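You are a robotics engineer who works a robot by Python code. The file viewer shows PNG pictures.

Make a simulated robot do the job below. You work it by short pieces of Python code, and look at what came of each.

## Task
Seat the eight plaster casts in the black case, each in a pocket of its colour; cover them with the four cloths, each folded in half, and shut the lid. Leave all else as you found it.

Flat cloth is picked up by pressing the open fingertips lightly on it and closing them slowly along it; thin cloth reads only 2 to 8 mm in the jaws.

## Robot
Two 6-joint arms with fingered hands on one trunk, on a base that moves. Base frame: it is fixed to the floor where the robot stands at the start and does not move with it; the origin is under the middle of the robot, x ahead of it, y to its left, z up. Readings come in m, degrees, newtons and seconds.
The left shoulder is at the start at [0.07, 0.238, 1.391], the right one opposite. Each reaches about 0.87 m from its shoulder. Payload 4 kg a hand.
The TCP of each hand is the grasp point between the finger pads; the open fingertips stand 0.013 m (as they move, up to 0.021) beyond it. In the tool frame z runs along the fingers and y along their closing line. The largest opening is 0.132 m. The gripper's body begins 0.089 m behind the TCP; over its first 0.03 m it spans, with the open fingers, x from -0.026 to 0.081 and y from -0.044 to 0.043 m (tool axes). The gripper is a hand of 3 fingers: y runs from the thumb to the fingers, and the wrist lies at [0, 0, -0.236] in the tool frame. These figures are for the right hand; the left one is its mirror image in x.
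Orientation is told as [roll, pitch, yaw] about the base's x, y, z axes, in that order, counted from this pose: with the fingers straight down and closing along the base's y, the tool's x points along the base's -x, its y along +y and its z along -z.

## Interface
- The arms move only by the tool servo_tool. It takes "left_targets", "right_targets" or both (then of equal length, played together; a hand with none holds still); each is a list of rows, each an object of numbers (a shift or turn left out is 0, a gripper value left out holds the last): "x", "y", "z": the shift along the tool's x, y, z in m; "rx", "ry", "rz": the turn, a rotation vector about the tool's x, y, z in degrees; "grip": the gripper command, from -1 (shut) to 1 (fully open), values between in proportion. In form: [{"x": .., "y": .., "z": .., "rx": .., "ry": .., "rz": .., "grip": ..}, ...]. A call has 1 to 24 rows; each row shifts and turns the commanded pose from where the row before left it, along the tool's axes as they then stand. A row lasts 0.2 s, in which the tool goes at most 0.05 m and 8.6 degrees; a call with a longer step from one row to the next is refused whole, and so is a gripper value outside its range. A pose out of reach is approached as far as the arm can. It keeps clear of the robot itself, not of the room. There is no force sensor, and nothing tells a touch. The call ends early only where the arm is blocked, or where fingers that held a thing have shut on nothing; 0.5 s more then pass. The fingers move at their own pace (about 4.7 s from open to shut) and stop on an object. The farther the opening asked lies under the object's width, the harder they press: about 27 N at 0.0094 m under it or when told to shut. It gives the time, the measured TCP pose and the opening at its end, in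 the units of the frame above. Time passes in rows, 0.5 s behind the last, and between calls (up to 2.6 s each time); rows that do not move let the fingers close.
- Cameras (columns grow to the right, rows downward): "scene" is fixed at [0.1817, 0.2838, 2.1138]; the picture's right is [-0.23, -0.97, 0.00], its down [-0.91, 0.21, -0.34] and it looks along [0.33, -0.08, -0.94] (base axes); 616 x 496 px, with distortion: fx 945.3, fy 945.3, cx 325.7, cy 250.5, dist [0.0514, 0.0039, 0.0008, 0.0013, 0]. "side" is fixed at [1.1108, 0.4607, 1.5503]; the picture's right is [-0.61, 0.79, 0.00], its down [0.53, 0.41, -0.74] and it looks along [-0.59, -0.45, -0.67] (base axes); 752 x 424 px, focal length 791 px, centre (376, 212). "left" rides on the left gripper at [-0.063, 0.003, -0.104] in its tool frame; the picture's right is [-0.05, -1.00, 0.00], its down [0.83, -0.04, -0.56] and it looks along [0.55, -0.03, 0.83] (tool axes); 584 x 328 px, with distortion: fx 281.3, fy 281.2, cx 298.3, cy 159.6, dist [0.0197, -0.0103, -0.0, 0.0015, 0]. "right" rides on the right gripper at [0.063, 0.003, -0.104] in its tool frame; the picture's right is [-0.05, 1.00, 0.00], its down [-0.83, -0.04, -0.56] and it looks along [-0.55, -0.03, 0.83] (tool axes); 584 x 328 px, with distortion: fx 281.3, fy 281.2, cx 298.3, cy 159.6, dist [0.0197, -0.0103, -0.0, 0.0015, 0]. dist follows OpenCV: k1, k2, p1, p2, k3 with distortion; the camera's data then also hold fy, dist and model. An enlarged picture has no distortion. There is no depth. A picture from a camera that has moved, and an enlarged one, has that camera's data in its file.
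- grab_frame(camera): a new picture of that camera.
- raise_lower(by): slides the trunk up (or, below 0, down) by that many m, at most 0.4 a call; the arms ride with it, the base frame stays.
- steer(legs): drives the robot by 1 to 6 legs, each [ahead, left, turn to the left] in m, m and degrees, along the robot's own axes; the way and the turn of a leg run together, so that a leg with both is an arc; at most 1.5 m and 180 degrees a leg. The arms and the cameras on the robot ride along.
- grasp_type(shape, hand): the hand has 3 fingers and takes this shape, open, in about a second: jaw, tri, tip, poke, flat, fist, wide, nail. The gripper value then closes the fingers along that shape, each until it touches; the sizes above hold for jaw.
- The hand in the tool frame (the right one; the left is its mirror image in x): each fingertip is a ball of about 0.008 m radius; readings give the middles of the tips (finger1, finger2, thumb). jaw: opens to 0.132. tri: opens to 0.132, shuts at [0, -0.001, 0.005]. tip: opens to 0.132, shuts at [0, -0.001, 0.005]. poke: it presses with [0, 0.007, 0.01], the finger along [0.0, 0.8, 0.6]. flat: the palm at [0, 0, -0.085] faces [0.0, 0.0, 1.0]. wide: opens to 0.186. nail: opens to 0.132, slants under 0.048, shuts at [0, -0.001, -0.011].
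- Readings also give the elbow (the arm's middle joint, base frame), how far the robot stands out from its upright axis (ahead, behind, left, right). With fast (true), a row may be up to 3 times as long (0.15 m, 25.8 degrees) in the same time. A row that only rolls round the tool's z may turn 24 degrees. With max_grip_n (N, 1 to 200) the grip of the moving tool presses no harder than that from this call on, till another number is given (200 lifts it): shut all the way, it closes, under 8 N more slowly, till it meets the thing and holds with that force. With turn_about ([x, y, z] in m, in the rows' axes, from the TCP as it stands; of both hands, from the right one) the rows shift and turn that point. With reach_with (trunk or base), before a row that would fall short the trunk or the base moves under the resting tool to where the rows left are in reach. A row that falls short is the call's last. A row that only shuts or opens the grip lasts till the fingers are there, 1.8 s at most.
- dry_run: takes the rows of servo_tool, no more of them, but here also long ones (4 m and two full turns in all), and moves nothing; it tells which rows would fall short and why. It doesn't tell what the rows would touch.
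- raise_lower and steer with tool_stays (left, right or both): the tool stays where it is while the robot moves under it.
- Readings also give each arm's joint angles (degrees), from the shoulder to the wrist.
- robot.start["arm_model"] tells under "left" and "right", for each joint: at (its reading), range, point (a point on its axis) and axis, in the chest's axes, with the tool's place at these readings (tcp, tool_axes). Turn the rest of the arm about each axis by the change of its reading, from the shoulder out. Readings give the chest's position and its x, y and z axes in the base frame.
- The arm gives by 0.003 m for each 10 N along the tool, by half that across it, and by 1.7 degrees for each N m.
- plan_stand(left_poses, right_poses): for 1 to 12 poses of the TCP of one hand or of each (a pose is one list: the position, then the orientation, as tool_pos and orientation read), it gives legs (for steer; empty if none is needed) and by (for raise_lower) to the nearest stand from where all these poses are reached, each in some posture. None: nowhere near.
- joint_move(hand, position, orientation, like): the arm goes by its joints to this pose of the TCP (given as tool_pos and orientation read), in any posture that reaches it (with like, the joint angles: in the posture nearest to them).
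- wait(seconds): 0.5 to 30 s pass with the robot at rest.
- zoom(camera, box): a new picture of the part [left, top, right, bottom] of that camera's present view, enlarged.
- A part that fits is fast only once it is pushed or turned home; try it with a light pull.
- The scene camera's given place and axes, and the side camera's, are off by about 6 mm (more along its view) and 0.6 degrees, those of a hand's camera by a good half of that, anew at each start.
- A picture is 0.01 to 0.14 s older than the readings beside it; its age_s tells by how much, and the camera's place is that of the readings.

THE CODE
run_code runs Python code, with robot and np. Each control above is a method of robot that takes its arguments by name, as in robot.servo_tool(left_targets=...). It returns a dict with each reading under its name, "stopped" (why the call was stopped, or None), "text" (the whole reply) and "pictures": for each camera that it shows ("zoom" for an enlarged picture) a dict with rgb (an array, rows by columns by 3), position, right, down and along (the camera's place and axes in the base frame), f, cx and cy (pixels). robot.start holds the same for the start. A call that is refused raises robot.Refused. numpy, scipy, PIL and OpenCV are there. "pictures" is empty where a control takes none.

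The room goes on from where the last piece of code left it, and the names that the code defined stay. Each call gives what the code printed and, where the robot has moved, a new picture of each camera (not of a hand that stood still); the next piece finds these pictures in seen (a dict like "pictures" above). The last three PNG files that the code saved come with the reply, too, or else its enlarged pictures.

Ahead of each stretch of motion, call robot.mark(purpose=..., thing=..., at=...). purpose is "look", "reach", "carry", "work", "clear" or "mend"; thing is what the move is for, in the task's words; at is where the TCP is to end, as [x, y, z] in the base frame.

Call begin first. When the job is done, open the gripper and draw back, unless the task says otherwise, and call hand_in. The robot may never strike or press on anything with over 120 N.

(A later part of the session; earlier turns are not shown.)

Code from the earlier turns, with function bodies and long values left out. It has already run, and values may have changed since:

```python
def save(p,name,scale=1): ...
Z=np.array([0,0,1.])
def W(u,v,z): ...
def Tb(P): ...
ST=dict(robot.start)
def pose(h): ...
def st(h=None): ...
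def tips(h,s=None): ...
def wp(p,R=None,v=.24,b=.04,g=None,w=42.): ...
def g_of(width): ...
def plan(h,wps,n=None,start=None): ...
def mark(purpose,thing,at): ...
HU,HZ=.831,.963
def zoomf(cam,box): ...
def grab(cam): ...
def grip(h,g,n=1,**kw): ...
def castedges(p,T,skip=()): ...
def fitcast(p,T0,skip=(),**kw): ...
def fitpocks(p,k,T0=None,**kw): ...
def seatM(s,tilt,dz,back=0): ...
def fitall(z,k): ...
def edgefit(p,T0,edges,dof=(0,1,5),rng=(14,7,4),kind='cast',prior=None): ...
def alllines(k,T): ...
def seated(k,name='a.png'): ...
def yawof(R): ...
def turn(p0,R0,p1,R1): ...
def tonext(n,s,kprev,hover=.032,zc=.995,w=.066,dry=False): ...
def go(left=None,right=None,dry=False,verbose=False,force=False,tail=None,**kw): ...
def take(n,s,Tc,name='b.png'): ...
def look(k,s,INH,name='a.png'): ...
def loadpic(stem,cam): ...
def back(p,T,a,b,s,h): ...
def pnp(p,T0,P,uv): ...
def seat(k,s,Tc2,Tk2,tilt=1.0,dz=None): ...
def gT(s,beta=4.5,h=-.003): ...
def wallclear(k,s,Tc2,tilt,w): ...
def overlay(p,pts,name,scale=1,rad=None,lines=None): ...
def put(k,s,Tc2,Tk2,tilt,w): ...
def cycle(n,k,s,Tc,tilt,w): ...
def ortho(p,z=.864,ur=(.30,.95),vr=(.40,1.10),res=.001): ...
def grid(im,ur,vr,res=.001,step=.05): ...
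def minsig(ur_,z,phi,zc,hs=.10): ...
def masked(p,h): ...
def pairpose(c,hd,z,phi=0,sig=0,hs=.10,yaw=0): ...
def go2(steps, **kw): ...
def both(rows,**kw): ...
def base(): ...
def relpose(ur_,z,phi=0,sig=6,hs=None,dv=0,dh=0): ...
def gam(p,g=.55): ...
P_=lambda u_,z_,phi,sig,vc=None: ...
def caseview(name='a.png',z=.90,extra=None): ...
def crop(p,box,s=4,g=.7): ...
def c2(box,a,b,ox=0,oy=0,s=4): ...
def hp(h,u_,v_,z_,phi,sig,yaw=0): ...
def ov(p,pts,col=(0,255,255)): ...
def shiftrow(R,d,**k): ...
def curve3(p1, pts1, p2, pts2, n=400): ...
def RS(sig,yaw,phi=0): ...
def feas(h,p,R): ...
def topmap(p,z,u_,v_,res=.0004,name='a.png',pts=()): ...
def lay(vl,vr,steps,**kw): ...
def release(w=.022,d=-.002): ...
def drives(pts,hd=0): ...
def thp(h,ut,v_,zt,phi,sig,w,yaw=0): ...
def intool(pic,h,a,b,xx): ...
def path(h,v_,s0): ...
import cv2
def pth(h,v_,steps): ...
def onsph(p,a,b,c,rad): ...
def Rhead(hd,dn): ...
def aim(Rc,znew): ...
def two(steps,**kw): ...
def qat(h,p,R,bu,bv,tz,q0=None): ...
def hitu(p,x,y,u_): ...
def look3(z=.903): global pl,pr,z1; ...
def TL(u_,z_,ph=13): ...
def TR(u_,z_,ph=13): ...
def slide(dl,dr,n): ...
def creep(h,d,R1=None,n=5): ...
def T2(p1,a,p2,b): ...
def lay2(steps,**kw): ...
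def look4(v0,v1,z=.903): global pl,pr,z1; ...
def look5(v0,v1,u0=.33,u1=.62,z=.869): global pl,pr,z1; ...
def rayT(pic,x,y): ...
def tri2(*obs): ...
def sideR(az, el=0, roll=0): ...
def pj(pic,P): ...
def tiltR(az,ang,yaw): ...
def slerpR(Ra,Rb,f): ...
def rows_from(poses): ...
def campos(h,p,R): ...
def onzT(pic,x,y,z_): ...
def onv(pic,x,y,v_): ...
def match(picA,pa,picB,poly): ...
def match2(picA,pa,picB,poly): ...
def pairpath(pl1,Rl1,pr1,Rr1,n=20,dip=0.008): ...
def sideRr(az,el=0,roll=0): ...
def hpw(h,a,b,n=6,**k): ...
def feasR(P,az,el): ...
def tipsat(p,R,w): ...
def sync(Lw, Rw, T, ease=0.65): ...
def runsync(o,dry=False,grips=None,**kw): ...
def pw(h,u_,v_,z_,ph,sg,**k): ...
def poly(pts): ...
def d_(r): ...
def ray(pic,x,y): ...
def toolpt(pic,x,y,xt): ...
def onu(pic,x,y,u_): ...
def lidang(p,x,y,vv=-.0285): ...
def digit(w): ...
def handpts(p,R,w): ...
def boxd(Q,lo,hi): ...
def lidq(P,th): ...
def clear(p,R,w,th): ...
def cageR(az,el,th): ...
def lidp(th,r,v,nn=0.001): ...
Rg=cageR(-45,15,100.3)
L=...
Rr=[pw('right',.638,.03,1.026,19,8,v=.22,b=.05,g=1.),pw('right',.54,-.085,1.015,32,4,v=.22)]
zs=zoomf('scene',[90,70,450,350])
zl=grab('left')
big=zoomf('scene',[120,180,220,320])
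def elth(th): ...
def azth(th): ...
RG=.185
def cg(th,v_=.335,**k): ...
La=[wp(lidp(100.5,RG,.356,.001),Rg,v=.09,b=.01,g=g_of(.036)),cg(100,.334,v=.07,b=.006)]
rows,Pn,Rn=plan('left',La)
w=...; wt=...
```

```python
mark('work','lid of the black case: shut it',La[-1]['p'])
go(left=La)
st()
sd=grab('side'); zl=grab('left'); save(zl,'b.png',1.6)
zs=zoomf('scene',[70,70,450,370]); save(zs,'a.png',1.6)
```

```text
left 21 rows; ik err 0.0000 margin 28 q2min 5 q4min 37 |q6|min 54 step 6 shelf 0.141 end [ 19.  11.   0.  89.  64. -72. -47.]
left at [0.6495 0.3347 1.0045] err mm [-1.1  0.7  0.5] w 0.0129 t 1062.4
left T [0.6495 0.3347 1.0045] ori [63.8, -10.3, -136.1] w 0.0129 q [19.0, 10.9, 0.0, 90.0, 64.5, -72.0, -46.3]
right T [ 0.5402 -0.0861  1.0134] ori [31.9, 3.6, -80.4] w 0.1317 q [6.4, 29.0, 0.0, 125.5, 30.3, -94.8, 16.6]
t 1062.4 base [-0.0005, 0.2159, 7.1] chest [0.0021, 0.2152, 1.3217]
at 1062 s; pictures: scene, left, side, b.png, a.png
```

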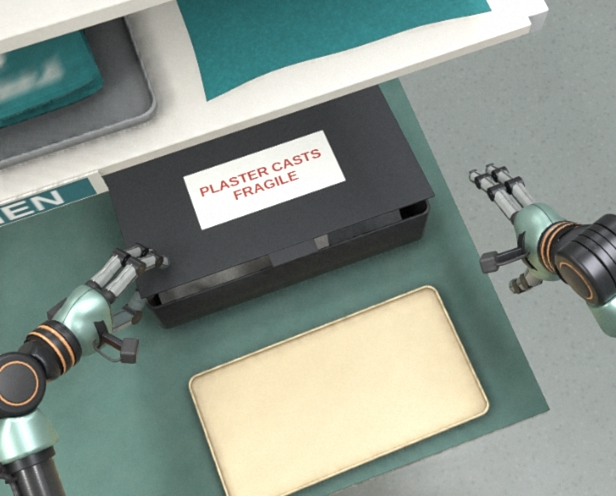

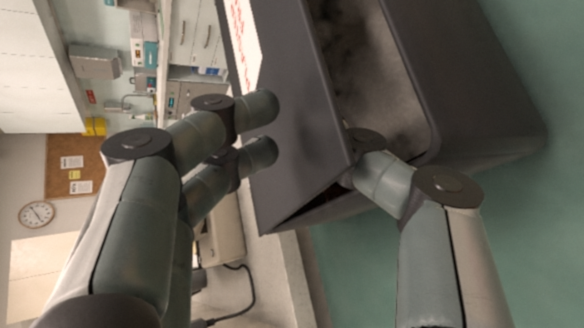

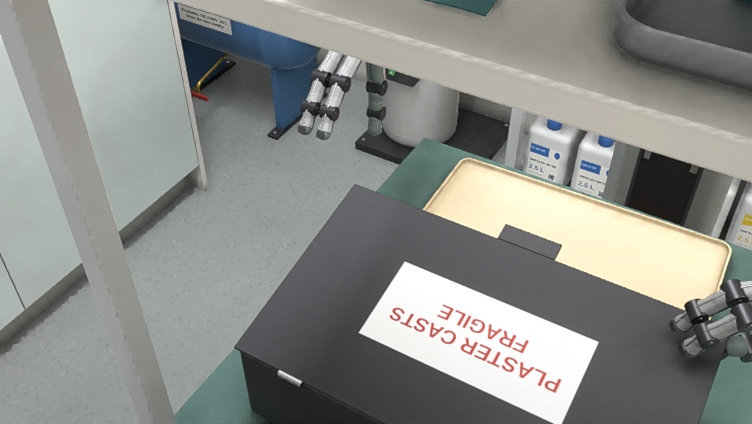

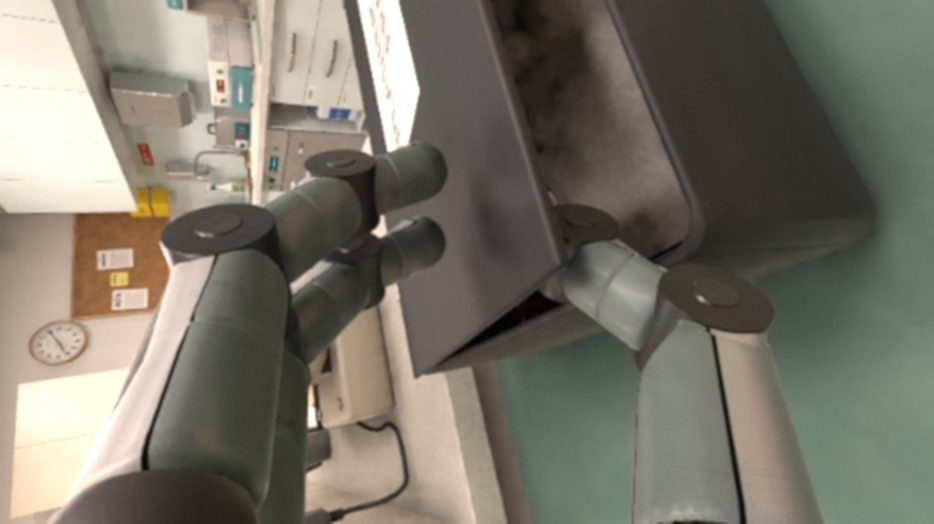

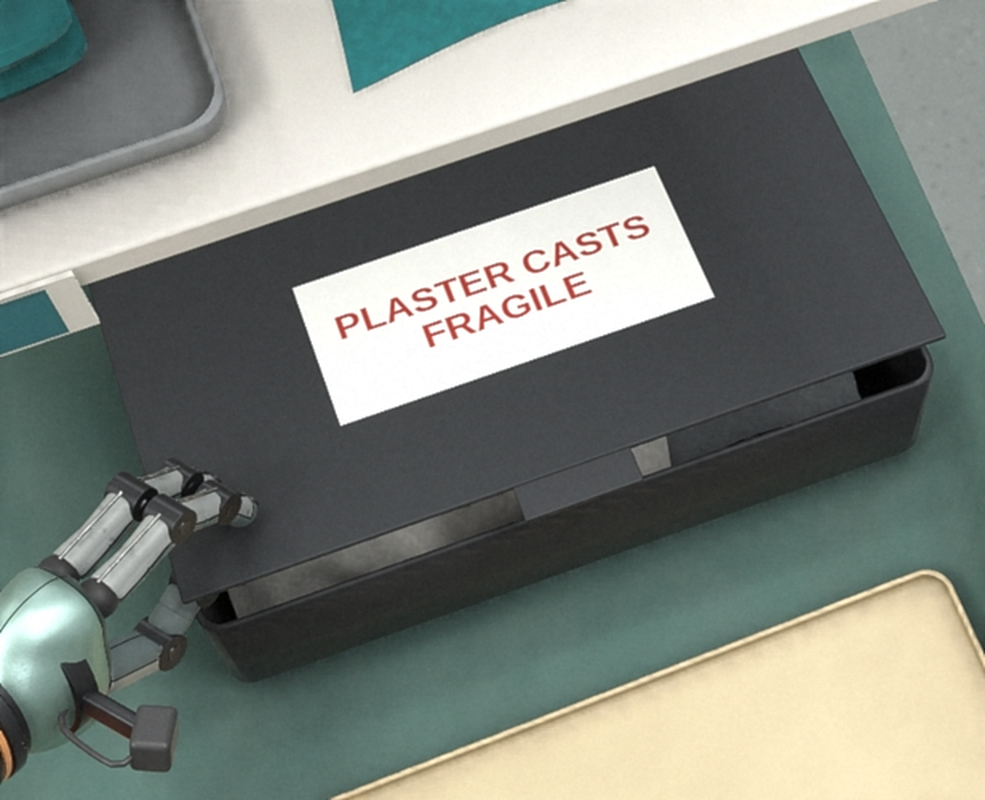

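```python
print(lidang(sd,355,184)); print(lidang(zs,944/1.6,336/1.6), lidang(zl,565/1.6,265/1.6,.36))
print({k:np.round(Tb(np.array(x)),4) for k,x in zip(('f1','f2','th'),tips('left'))} if False else tips('left'))
pL,RL0=pose('left');w0=ST['left_gripper_width']
def rest(p,R,w):
    # lid angle when it rests on the thumb
    P,r=handpts(p,R,w)['th']
    for th in np.arange(20,-.01,-.1):
        if (boxd(lidq(P,th),np.array([0,-.0285,-.001]),np.array([.219,.36,.003]))-r).min()<=0: return round(th,1)
    return 0.
print('rest now',rest(pL,RL0,w0))
def bythumb(u_,v_,z_,az,el,w,th=3):
    R_=cageR(az,el,th);return W(u_,v_,z_)-R_@np.array([0,-w/2-.009,.004]),R_
for el in (26,34,40):
  for v_,z_ in [(.346,.977),(.354,.976),(.360,.9745),(.365,.972),(.369,.967),(.372,.961)]:
    p_,R_=bythumb(.647,v_,z_,-62,el,w0);a=rest(p_,R_,w0)
    print(el,v_,z_,Tb(p_).round(4),'rest',a,clear(p_,R_,w0,a))
```

```text
(array([ 0.6165, -0.0285,  1.0057]), 11.3, 0.2187)
(array([ 0.6187, -0.0285,  1.0032]), 10.7, 0.2161) (array([0.6098, 0.36  , 1.0118]), 12.4, 0.2265)
[[0.6028 0.3993 1.0173]
 [0.6203 0.4139 1.0127]
 [0.5978 0.4141 0.9893]]
rest now 10.9
26 0.346 0.977 [0.6492 0.3436 0.9926] rest 7.3 {'f1': 7.5, 'f2': 5.9, 'th': -0.0, 'case': 4.5}
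26 0.354 0.976 [0.6492 0.3516 0.9916] rest 7.0 {'f1': 7.4, 'f2': 5.9, 'th': -0.0, 'case': 5.0}
26 0.36 0.9745 [0.6492 0.3576 0.9901] rest 6.5 {'f1': 7.4, 'f2': 6.1, 'th': -0.1, 'case': 4.5}
26 0.365 0.972 [0.6492 0.3626 0.9876] rest 5.4 {'f1': 8.1, 'f2': 7.2, 'th': -0.2, 'case': 3.1}
26 0.369 0.967 [0.6492 0.3666 0.9826] rest 2.1 {'f1': 13.0, 'f2': 13.1, 'th': -0.1, 'case': 1.6}
26 0.372 0.961 [0.6492 0.3696 0.9766] rest 0.0 {'f1': 13.8, 'f2': 13.9, 'th': 2.9, 'case': 2.8}
34 0.346 0.977 [0.6502 0.3417 0.992 ] rest 7.4 {'f1': 5.2, 'f2': 3.6, 'th': -0.1, 'case': 6.9}
34 0.354 0.976 [0.6502 0.3497 0.991 ] rest 7.0 {'f1': 5.4, 'f2': 3.9, 'th': -0.1, 'case': 6.1}
34 0.36 0.9745 [0.6502 0.3557 0.9895] rest 6.4 {'f1': 5.7, 'f2': 4.4, 'th': -0.3, 'case': 4.8}
34 0.365 0.972 [0.6502 0.3607 0.987 ] rest 5.4 {'f1': 6.1, 'f2': 5.2, 'th': -0.0, 'case': 2.9}
34 0.369 0.967 [0.6502 0.3647 0.982 ] rest 2.2 {'f1': 10.3, 'f2': 10.6, 'th': -0.0, 'case': 1.4}
34 0.372 0.961 [0.6502 0.3677 0.976 ] rest 0.0 {'f1': 10.9, 'f2': 11.7, 'th': 2.8, 'case': 2.8}
40 0.346 0.977 [0.651  0.3404 0.9914] rest 7.9 {'f1': 2.0, 'f2': 0.2, 'th': -0.1, 'case': 8.2}
40 0.354 0.976 [0.651  0.3484 0.9904] rest 7.2 {'f1': 3.0, 'f2': 1.5, 'th': -0.2, 'case': 6.4}
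40 0.36 0.9745 [0.651  0.3544 0.9889] rest 6.5 {'f1': 3.5, 'f2': 2.3, 'th': -0.0, 'case': 4.6}
40 0.365 0.972 [0.651  0.3594 0.9864] rest 5.3 {'f1': 4.5, 'f2': 3.7, 'th': -0.2, 'case': 2.8}
40 0.369 0.967 [0.651  0.3634 0.9814] rest 2.1 {'f1': 8.7, 'f2': 9.0, 'th': -0.1, 'case': 1.3}
40 0.372 0.961 [0.651  0.3664 0.9754] rest 0.0 {'f1': 8.7, 'f2': 9.8, 'th': 2.8, 'case': 2.8}
at 1062 s; pictures: none, as the robot has not moved
```

```python
Lb=[]
for v_,z_,sp in [(.348,.979,.04),(.356,.9775,.03),(.362,.9758,.02),(.3665,.973,.015),(.3705,.968,.015),(.375,.961,.018)]:
    p_,R_=bythumb(.646,v_,z_,-58,26,w0,th=10);Lb.append(wp(p_,R_,v=sp,b=.002))
rows,Pn,Rn=plan('left',Lb)
for p_,R_ in zip(Pn,Rn):
    a=rest(p_,R_,w0);print(Tb(p_).round(4),a,clear(p_,R_,w0,a))
mark('work','lid of the black case: shut it',Lb[-1]['p'])
go(left=Lb)
sd=grab('side'); zl=grab('left'); save(zl,'b.png',1.6)
zs=zoomf('scene',[70,70,450,370]); save(zs,'a.png',1.6)
z3=zoomf('side',[220,170,480,420]); save(z3,'c.png',1.6)
```

```text
[0.6496 0.3404 0.9998] 9.5 {'f1': 6.7, 'f2': 7.4, 'th': -0.0, 'case': 10.8}
[0.6497 0.3461 0.9951] 8.0 {'f1': 6.8, 'f2': 7.5, 'th': -0.3, 'case': 7.2}
[0.6497 0.3515 0.9936] 7.6 {'f1': 6.5, 'f2': 7.3, 'th': -0.0, 'case': 6.7}
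[0.6497 0.3561 0.9926] 7.3 {'f1': 6.3, 'f2': 7.3, 'th': -0.0, 'case': 6.6}
[0.6497 0.3597 0.9915] 6.9 {'f1': 6.5, 'f2': 7.5, 'th': -0.3, 'case': 6.2}
[0.6497 0.3623 0.9903] 6.4 {'f1': 6.7, 'f2': 7.9, 'th': -0.2, 'case': 5.5}
[0.6497 0.3646 0.9887] 5.6 {'f1': 7.9, 'f2': 9.0, 'th': -0.0, 'case': 4.7}
[0.6497 0.3666 0.9867] 4.3 {'f1': 10.2, 'f2': 11.2, 'th': -0.0, 'case': 3.9}
[0.6497 0.3683 0.9845] 0.0 {'f1': 20.4, 'f2': 22.9, 'th': 1.3, 'case': 3.4}
[0.6497 0.3701 0.9821] 0.0 {'f1': 18.6, 'f2': 20.4, 'th': 2.4, 'case': 3.5}
[0.6497 0.3719 0.9792] 0.0 {'f1': 16.7, 'f2': 17.6, 'th': 4.2, 'case': 4.4}
[0.6497 0.3737 0.9765] 0.0 {'f1': 15.2, 'f2': 14.8, 'th': 6.0, 'case': 6.0}
left 12 rows; ik err 0.0000 margin 35 q2min 12 q4min 83 |q6|min 70 step 2 shelf 0.260 end [ 19.  16.   0.  83.  71. -70. -55.]
left at [0.6504 0.3736 0.9773] err mm [ 0.7 -0.   0.8] w 0.0141 t 1065.3
at 1065 s; pictures: scene, left, side, b.png, a.png, c.png
```

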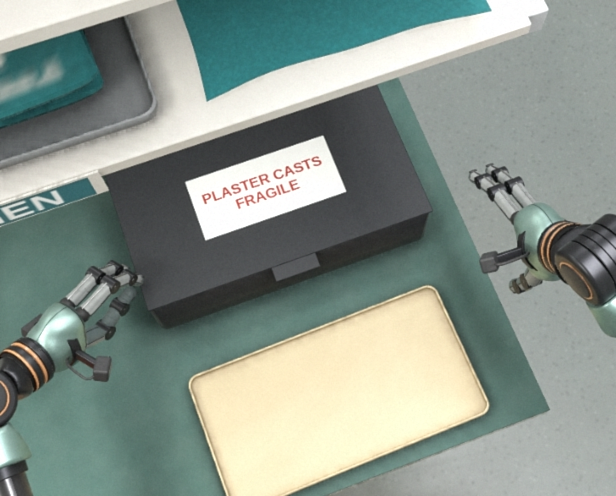

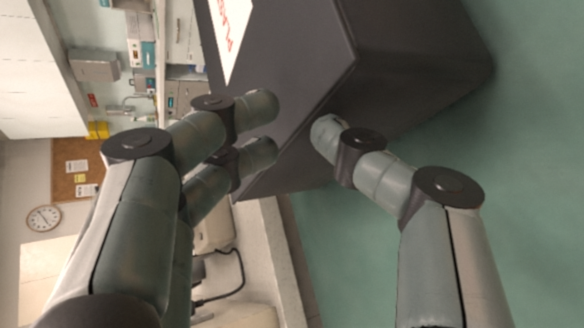

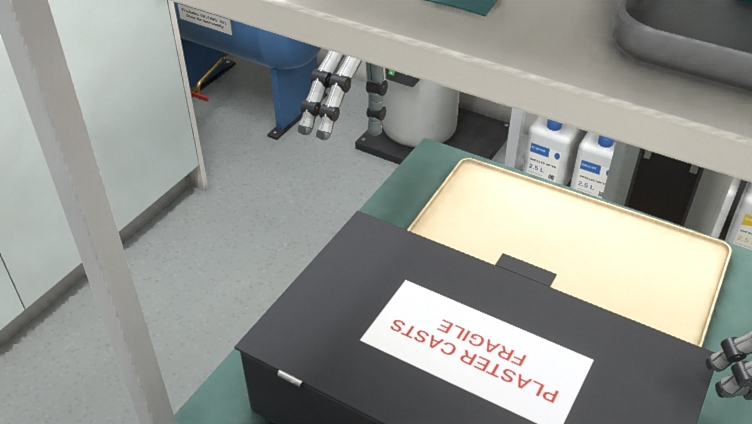

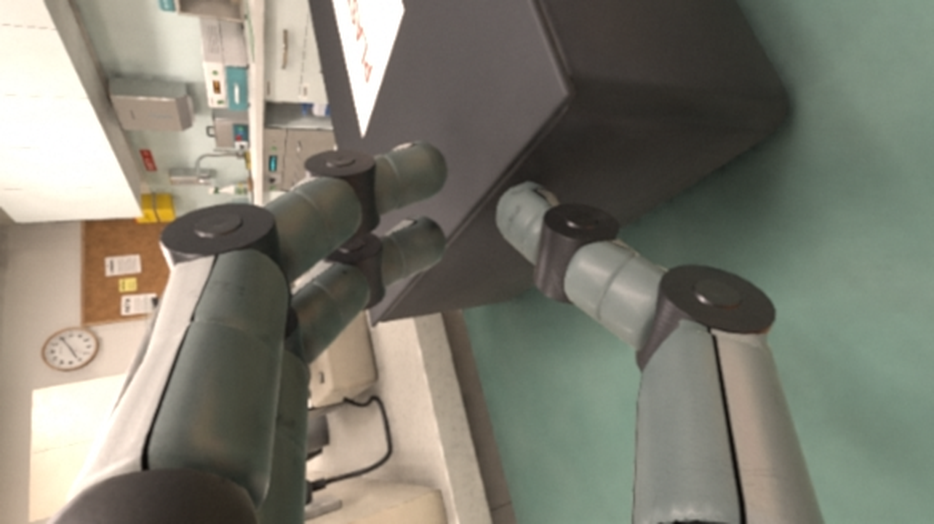

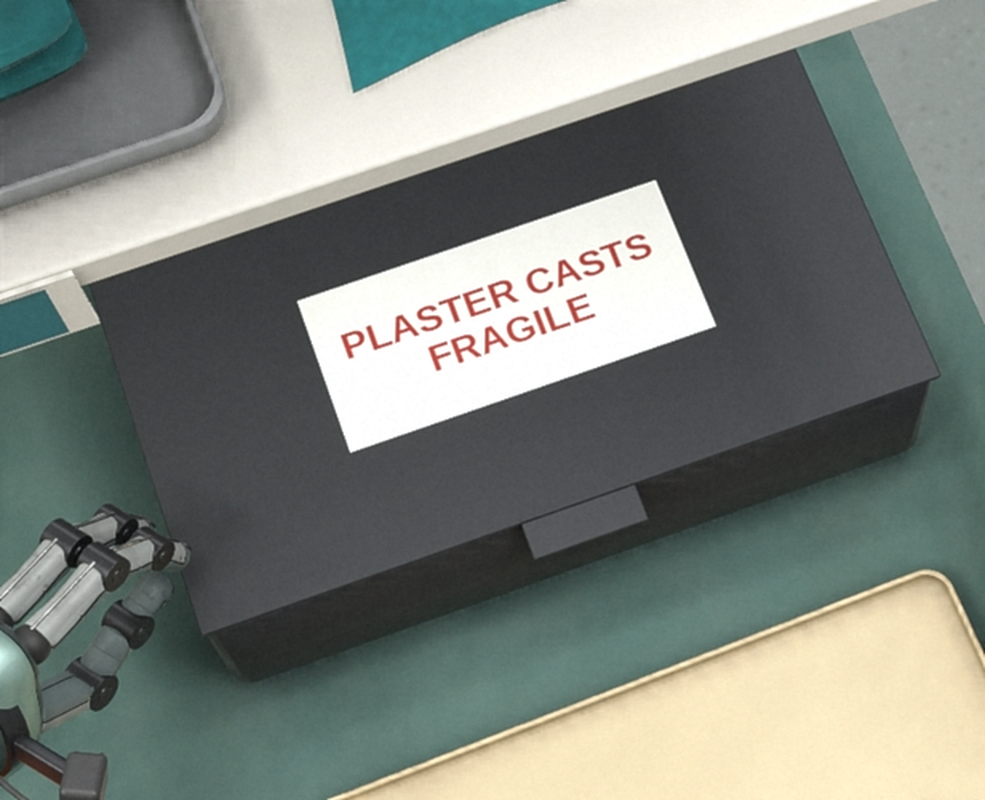

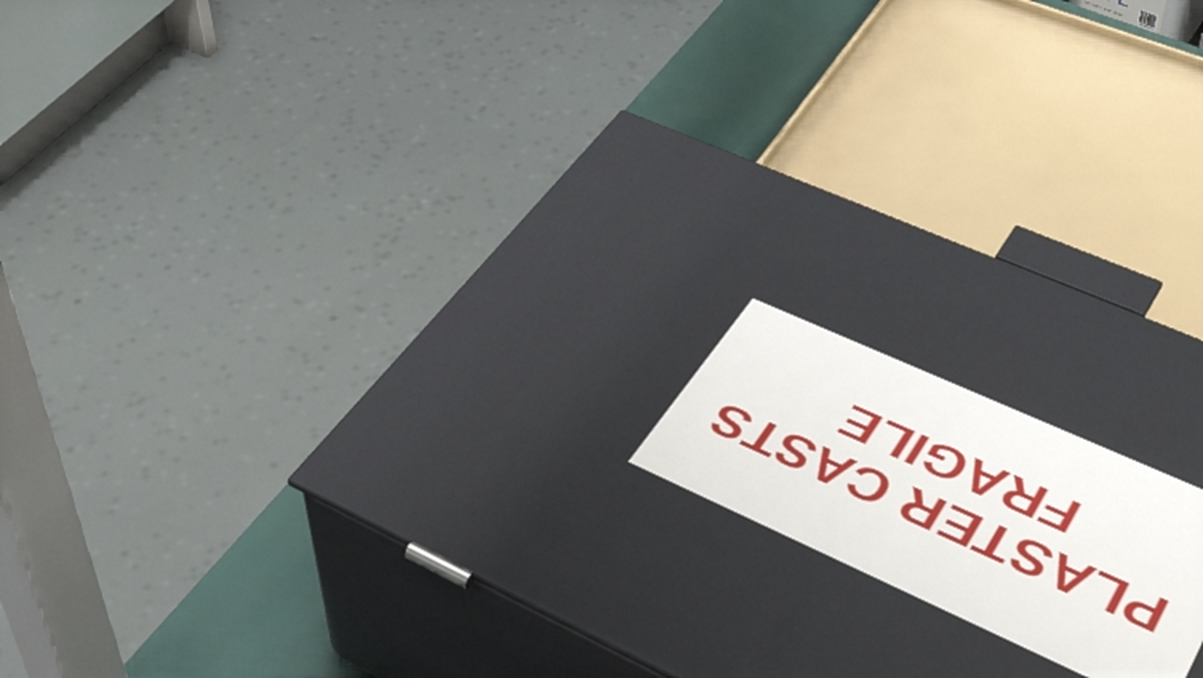

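```python
from PIL import Image
s0=robot.start['pictures']
sc1=grab('scene');sd1=grab('side')
print(lidang(sd1,360,211))
def blend(a,b): 
    return np.hstack([a,b,np.clip(np.abs(a.astype(int)-b.astype(int))*3,0,255).astype(np.uint8)])
Image.fromarray(blend(np.array(s0['scene']['rgb']),np.array(sc1['rgb']))).save('a.png')
Image.fromarray(np.vstack([np.array(s0['side']['rgb']),np.array(sd1['rgb'])])).save('b.png')
for nm,cam,now,box in (('label','scene',sc1,(195,140,345,235)),('tab','scene',sc1,(262,245,328,288)),('label','side',sd1,(360,280,595,420))):
    a=cv2.cvtColor(np.array(s0[cam]['rgb']),cv2.COLOR_RGB2GRAY).astype(np.float32)[box[1]:box[3],box[0]:box[2]]
    b=cv2.cvtColor(np.array(now['rgb']),cv2.COLOR_RGB2GRAY).astype(np.float32)[box[1]:box[3],box[0]:box[2]]
    print(nm,cam,cv2.phaseCorrelate(a,b))
```

```text
(array([ 0.6076, -0.0285,  0.9599]), -0.8, 0.2234)
label scene ((-0.0027748074606819273, -0.008120749449965103), 0.9947179170449575)
tab scene ((-0.027013416552847502, 0.47612258357451154), 0.981560735349302)
label side ((0.022855599558909034, -0.004448771912549887), 0.8768688608098913)
at 1065 s; pictures: a.png, b.png
```

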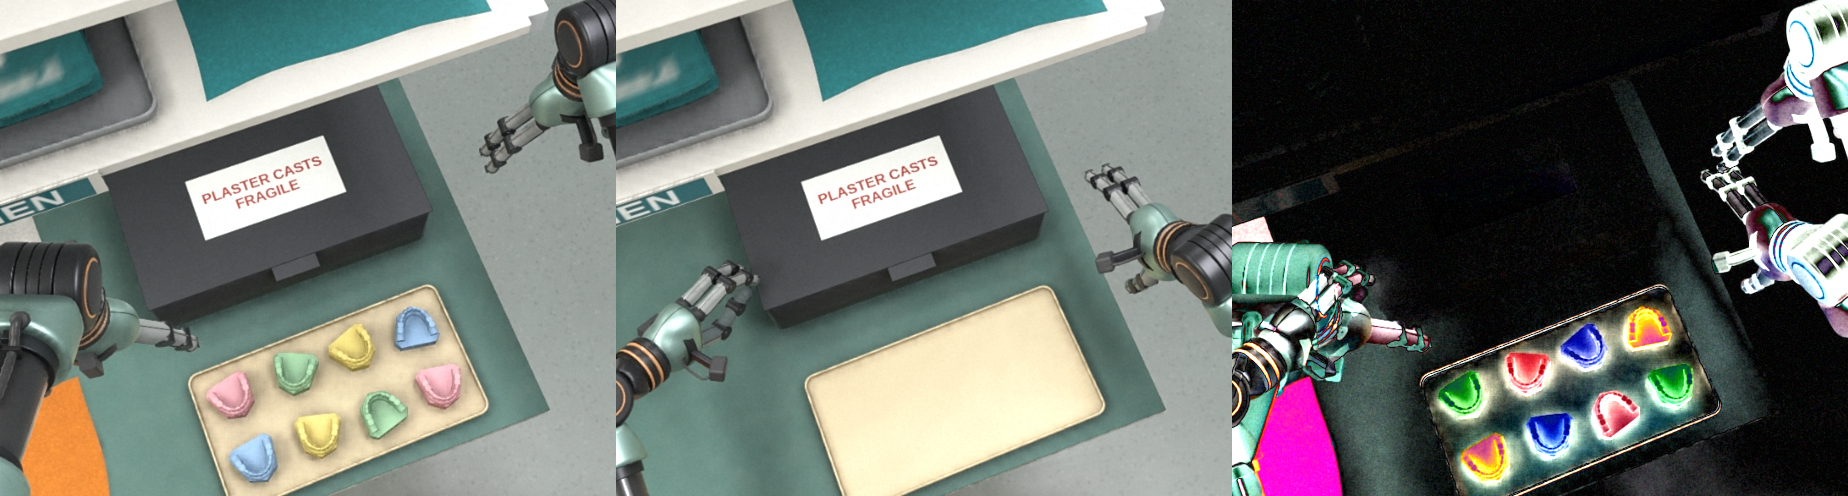

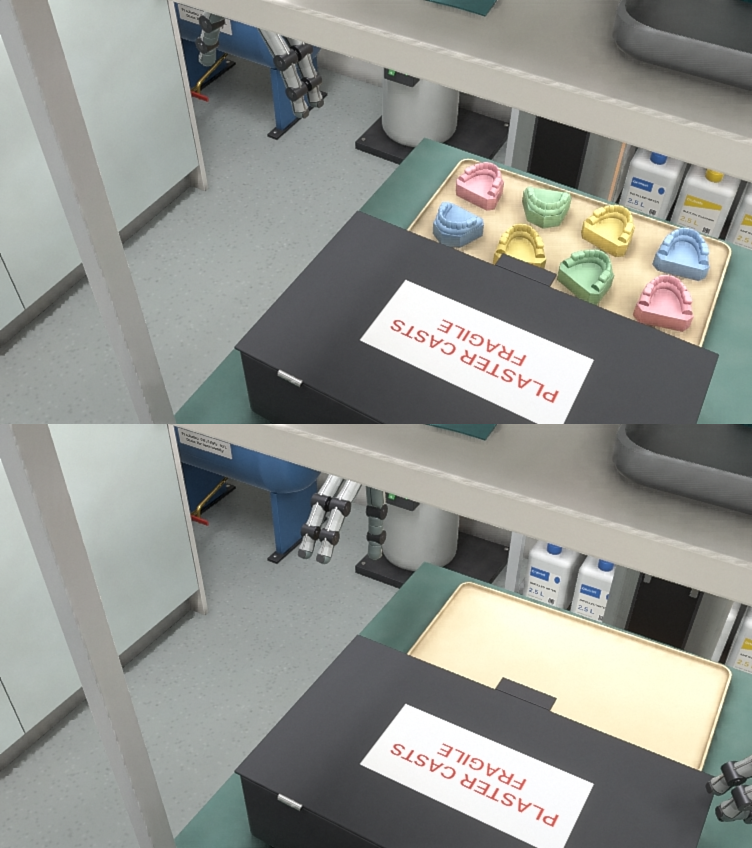

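```python
pL,RL0=pose('left')
Le=[wp(pL-RL0[:,2]*.04+Z*.004,RL0,v=.10,b=.02,g=1.),wp(W(.565,.50,1.05),cageR(-40,32,5),v=.12)]
Re=[pw('right',.51,-.13,1.025,34,2,v=.1)]
go(left=Le,right=Re,dry=True)
```

```text
left 9 rows; ik err 0.0000 margin 29 q2min 18 q4min 85 |q6|min 44 step 8 shelf 0.254 end [ -6.  57.   0. 115.  81. -44. -24.]
right 9 rows; ik err 0.0000 margin 14 q2min 29 q4min 125 |q6|min 80 step 4 shelf 0.234 end [ -4.  53.   0. 130.  42. -80.  31.]
every row is in reach
left fingertips at the last pose, as now bent (base frame): [[0.502, 0.55, 1.06], [0.515, 0.571, 1.058], [0.492, 0.568, 1.034]]
right fingertips at the last pose, as now bent (base frame): [[0.584, -0.045, 1.063], [0.587, -0.068, 1.062], [0.462, -0.071, 0.98]]
at 1065 s; pictures: scene, side
```

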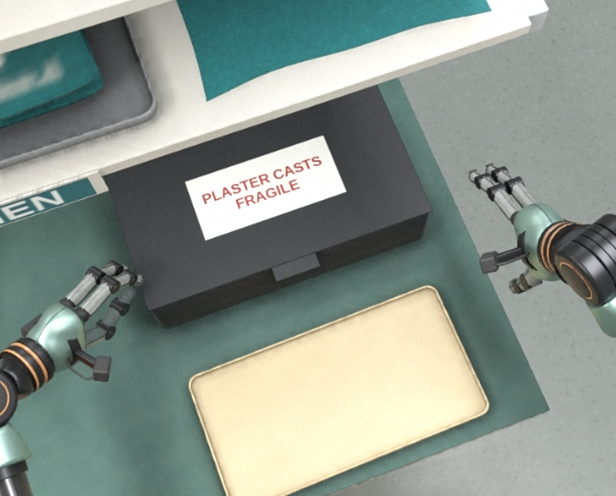

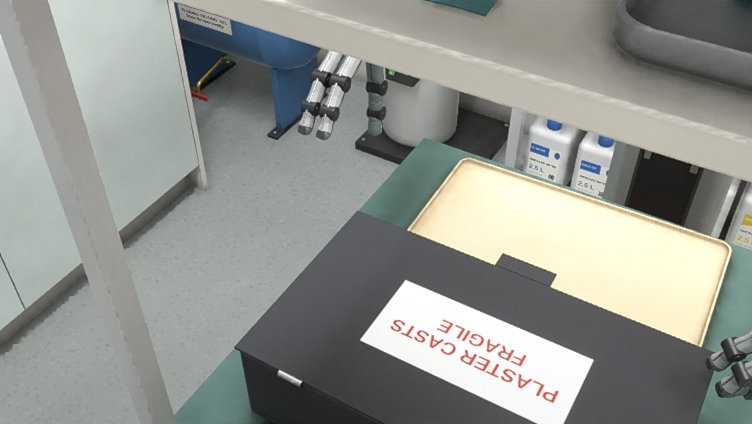

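```python
Le=[wp(pL-RL0[:,2]*.035+Z*.004,RL0,v=.08,b=.02,g=1.),wp(W(.585,.49,1.045),cageR(-32,32,5),v=.09)]
mark('clear','lid of the black case',Le[-1]['p'])
go(left=Le)
st()
```

```text
left 10 rows; ik err 0.0000 margin 27 q2min 18 q4min 85 |q6|min 49 step 7 shelf 0.257 end [ -2.  46.   0. 117.  62. -49. -12.]
left at [0.5843 0.4902 1.0448] err mm [-0.7  0.2 -0.2] w 0.1317 t 1067.9
left T [0.5843 0.4902 1.0448] ori [58.0, -2.4, -113.2] w 0.1317 q [-3.0, 47.3, 0.0, 118.2, 61.6, -48.8, -10.8]
right T [ 0.5404 -0.0857  1.0134] ori [31.9, 3.6, -80.4] w 0.1317 q [6.5, 28.9, 0.0, 125.3, 30.2, -94.9, 16.4]
t 1067.9 base [-0.0005, 0.2159, 7.1] chest [0.0015, 0.2158, 1.3217]
at 1068 s; pictures: scene, left, side
```

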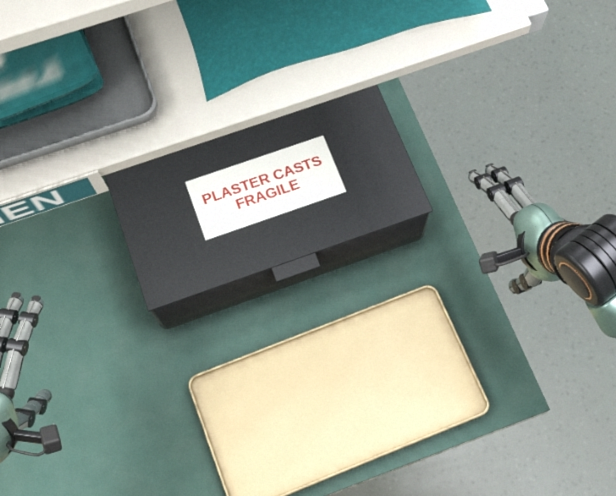

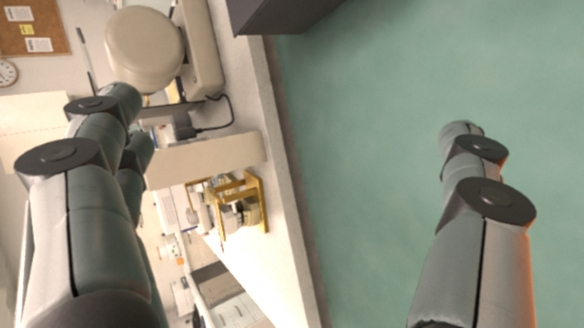

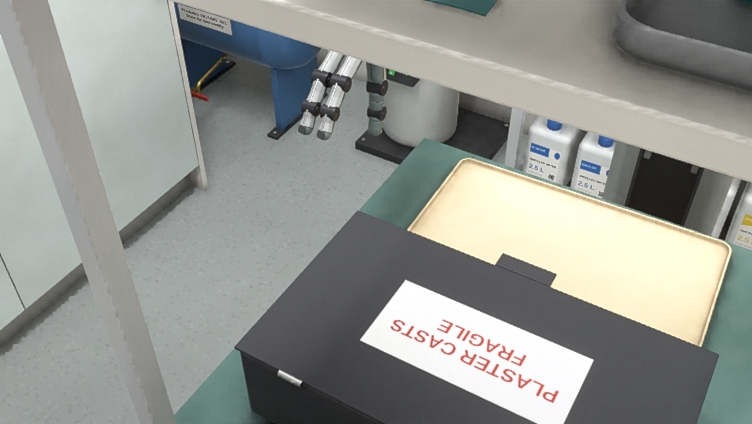

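```python
zl=grab('left')
for x,y in((264,132),(266,162)): print(np.round(onzT(zl,x,y,.862),3))
for x,y in((160,148),(160,187)): print(onu(zl,x,y,.90))
mx=[]
for p_,R_ in zip(*plan('left',L,start=(W(.6663,.3285,1.0199),hp('left',.6663,.3285,1.02,10,9)[1]))[1:]):
    P=np.vstack([x[0] for x in handpts(p_,R_,.055).values()]);mx.append(P[P[:,0].argmax()].round(3))
print(mx[-2:]); P=handpts(L[-1]['p'],L[-1]['R'],.055)['f2'][0][[0,6,13,20]];print(P.round(3))
```

```text
[1.039 0.482 0.862]
[1.064 0.549 0.862]
[0.9    0.4756 1.077 ]
[0.9    0.5271 1.0892]
[array([0.88 , 0.415, 1.151]), array([0.89 , 0.414, 1.155])]
[[0.89  0.414 1.155]
 [0.878 0.437 1.162]
 [0.863 0.464 1.17 ]
 [0.818 0.479 1.181]]
at 1068 s; pictures: none, as the robot has not moved
```

Request:
hand_in()

```text
Handed in.
```

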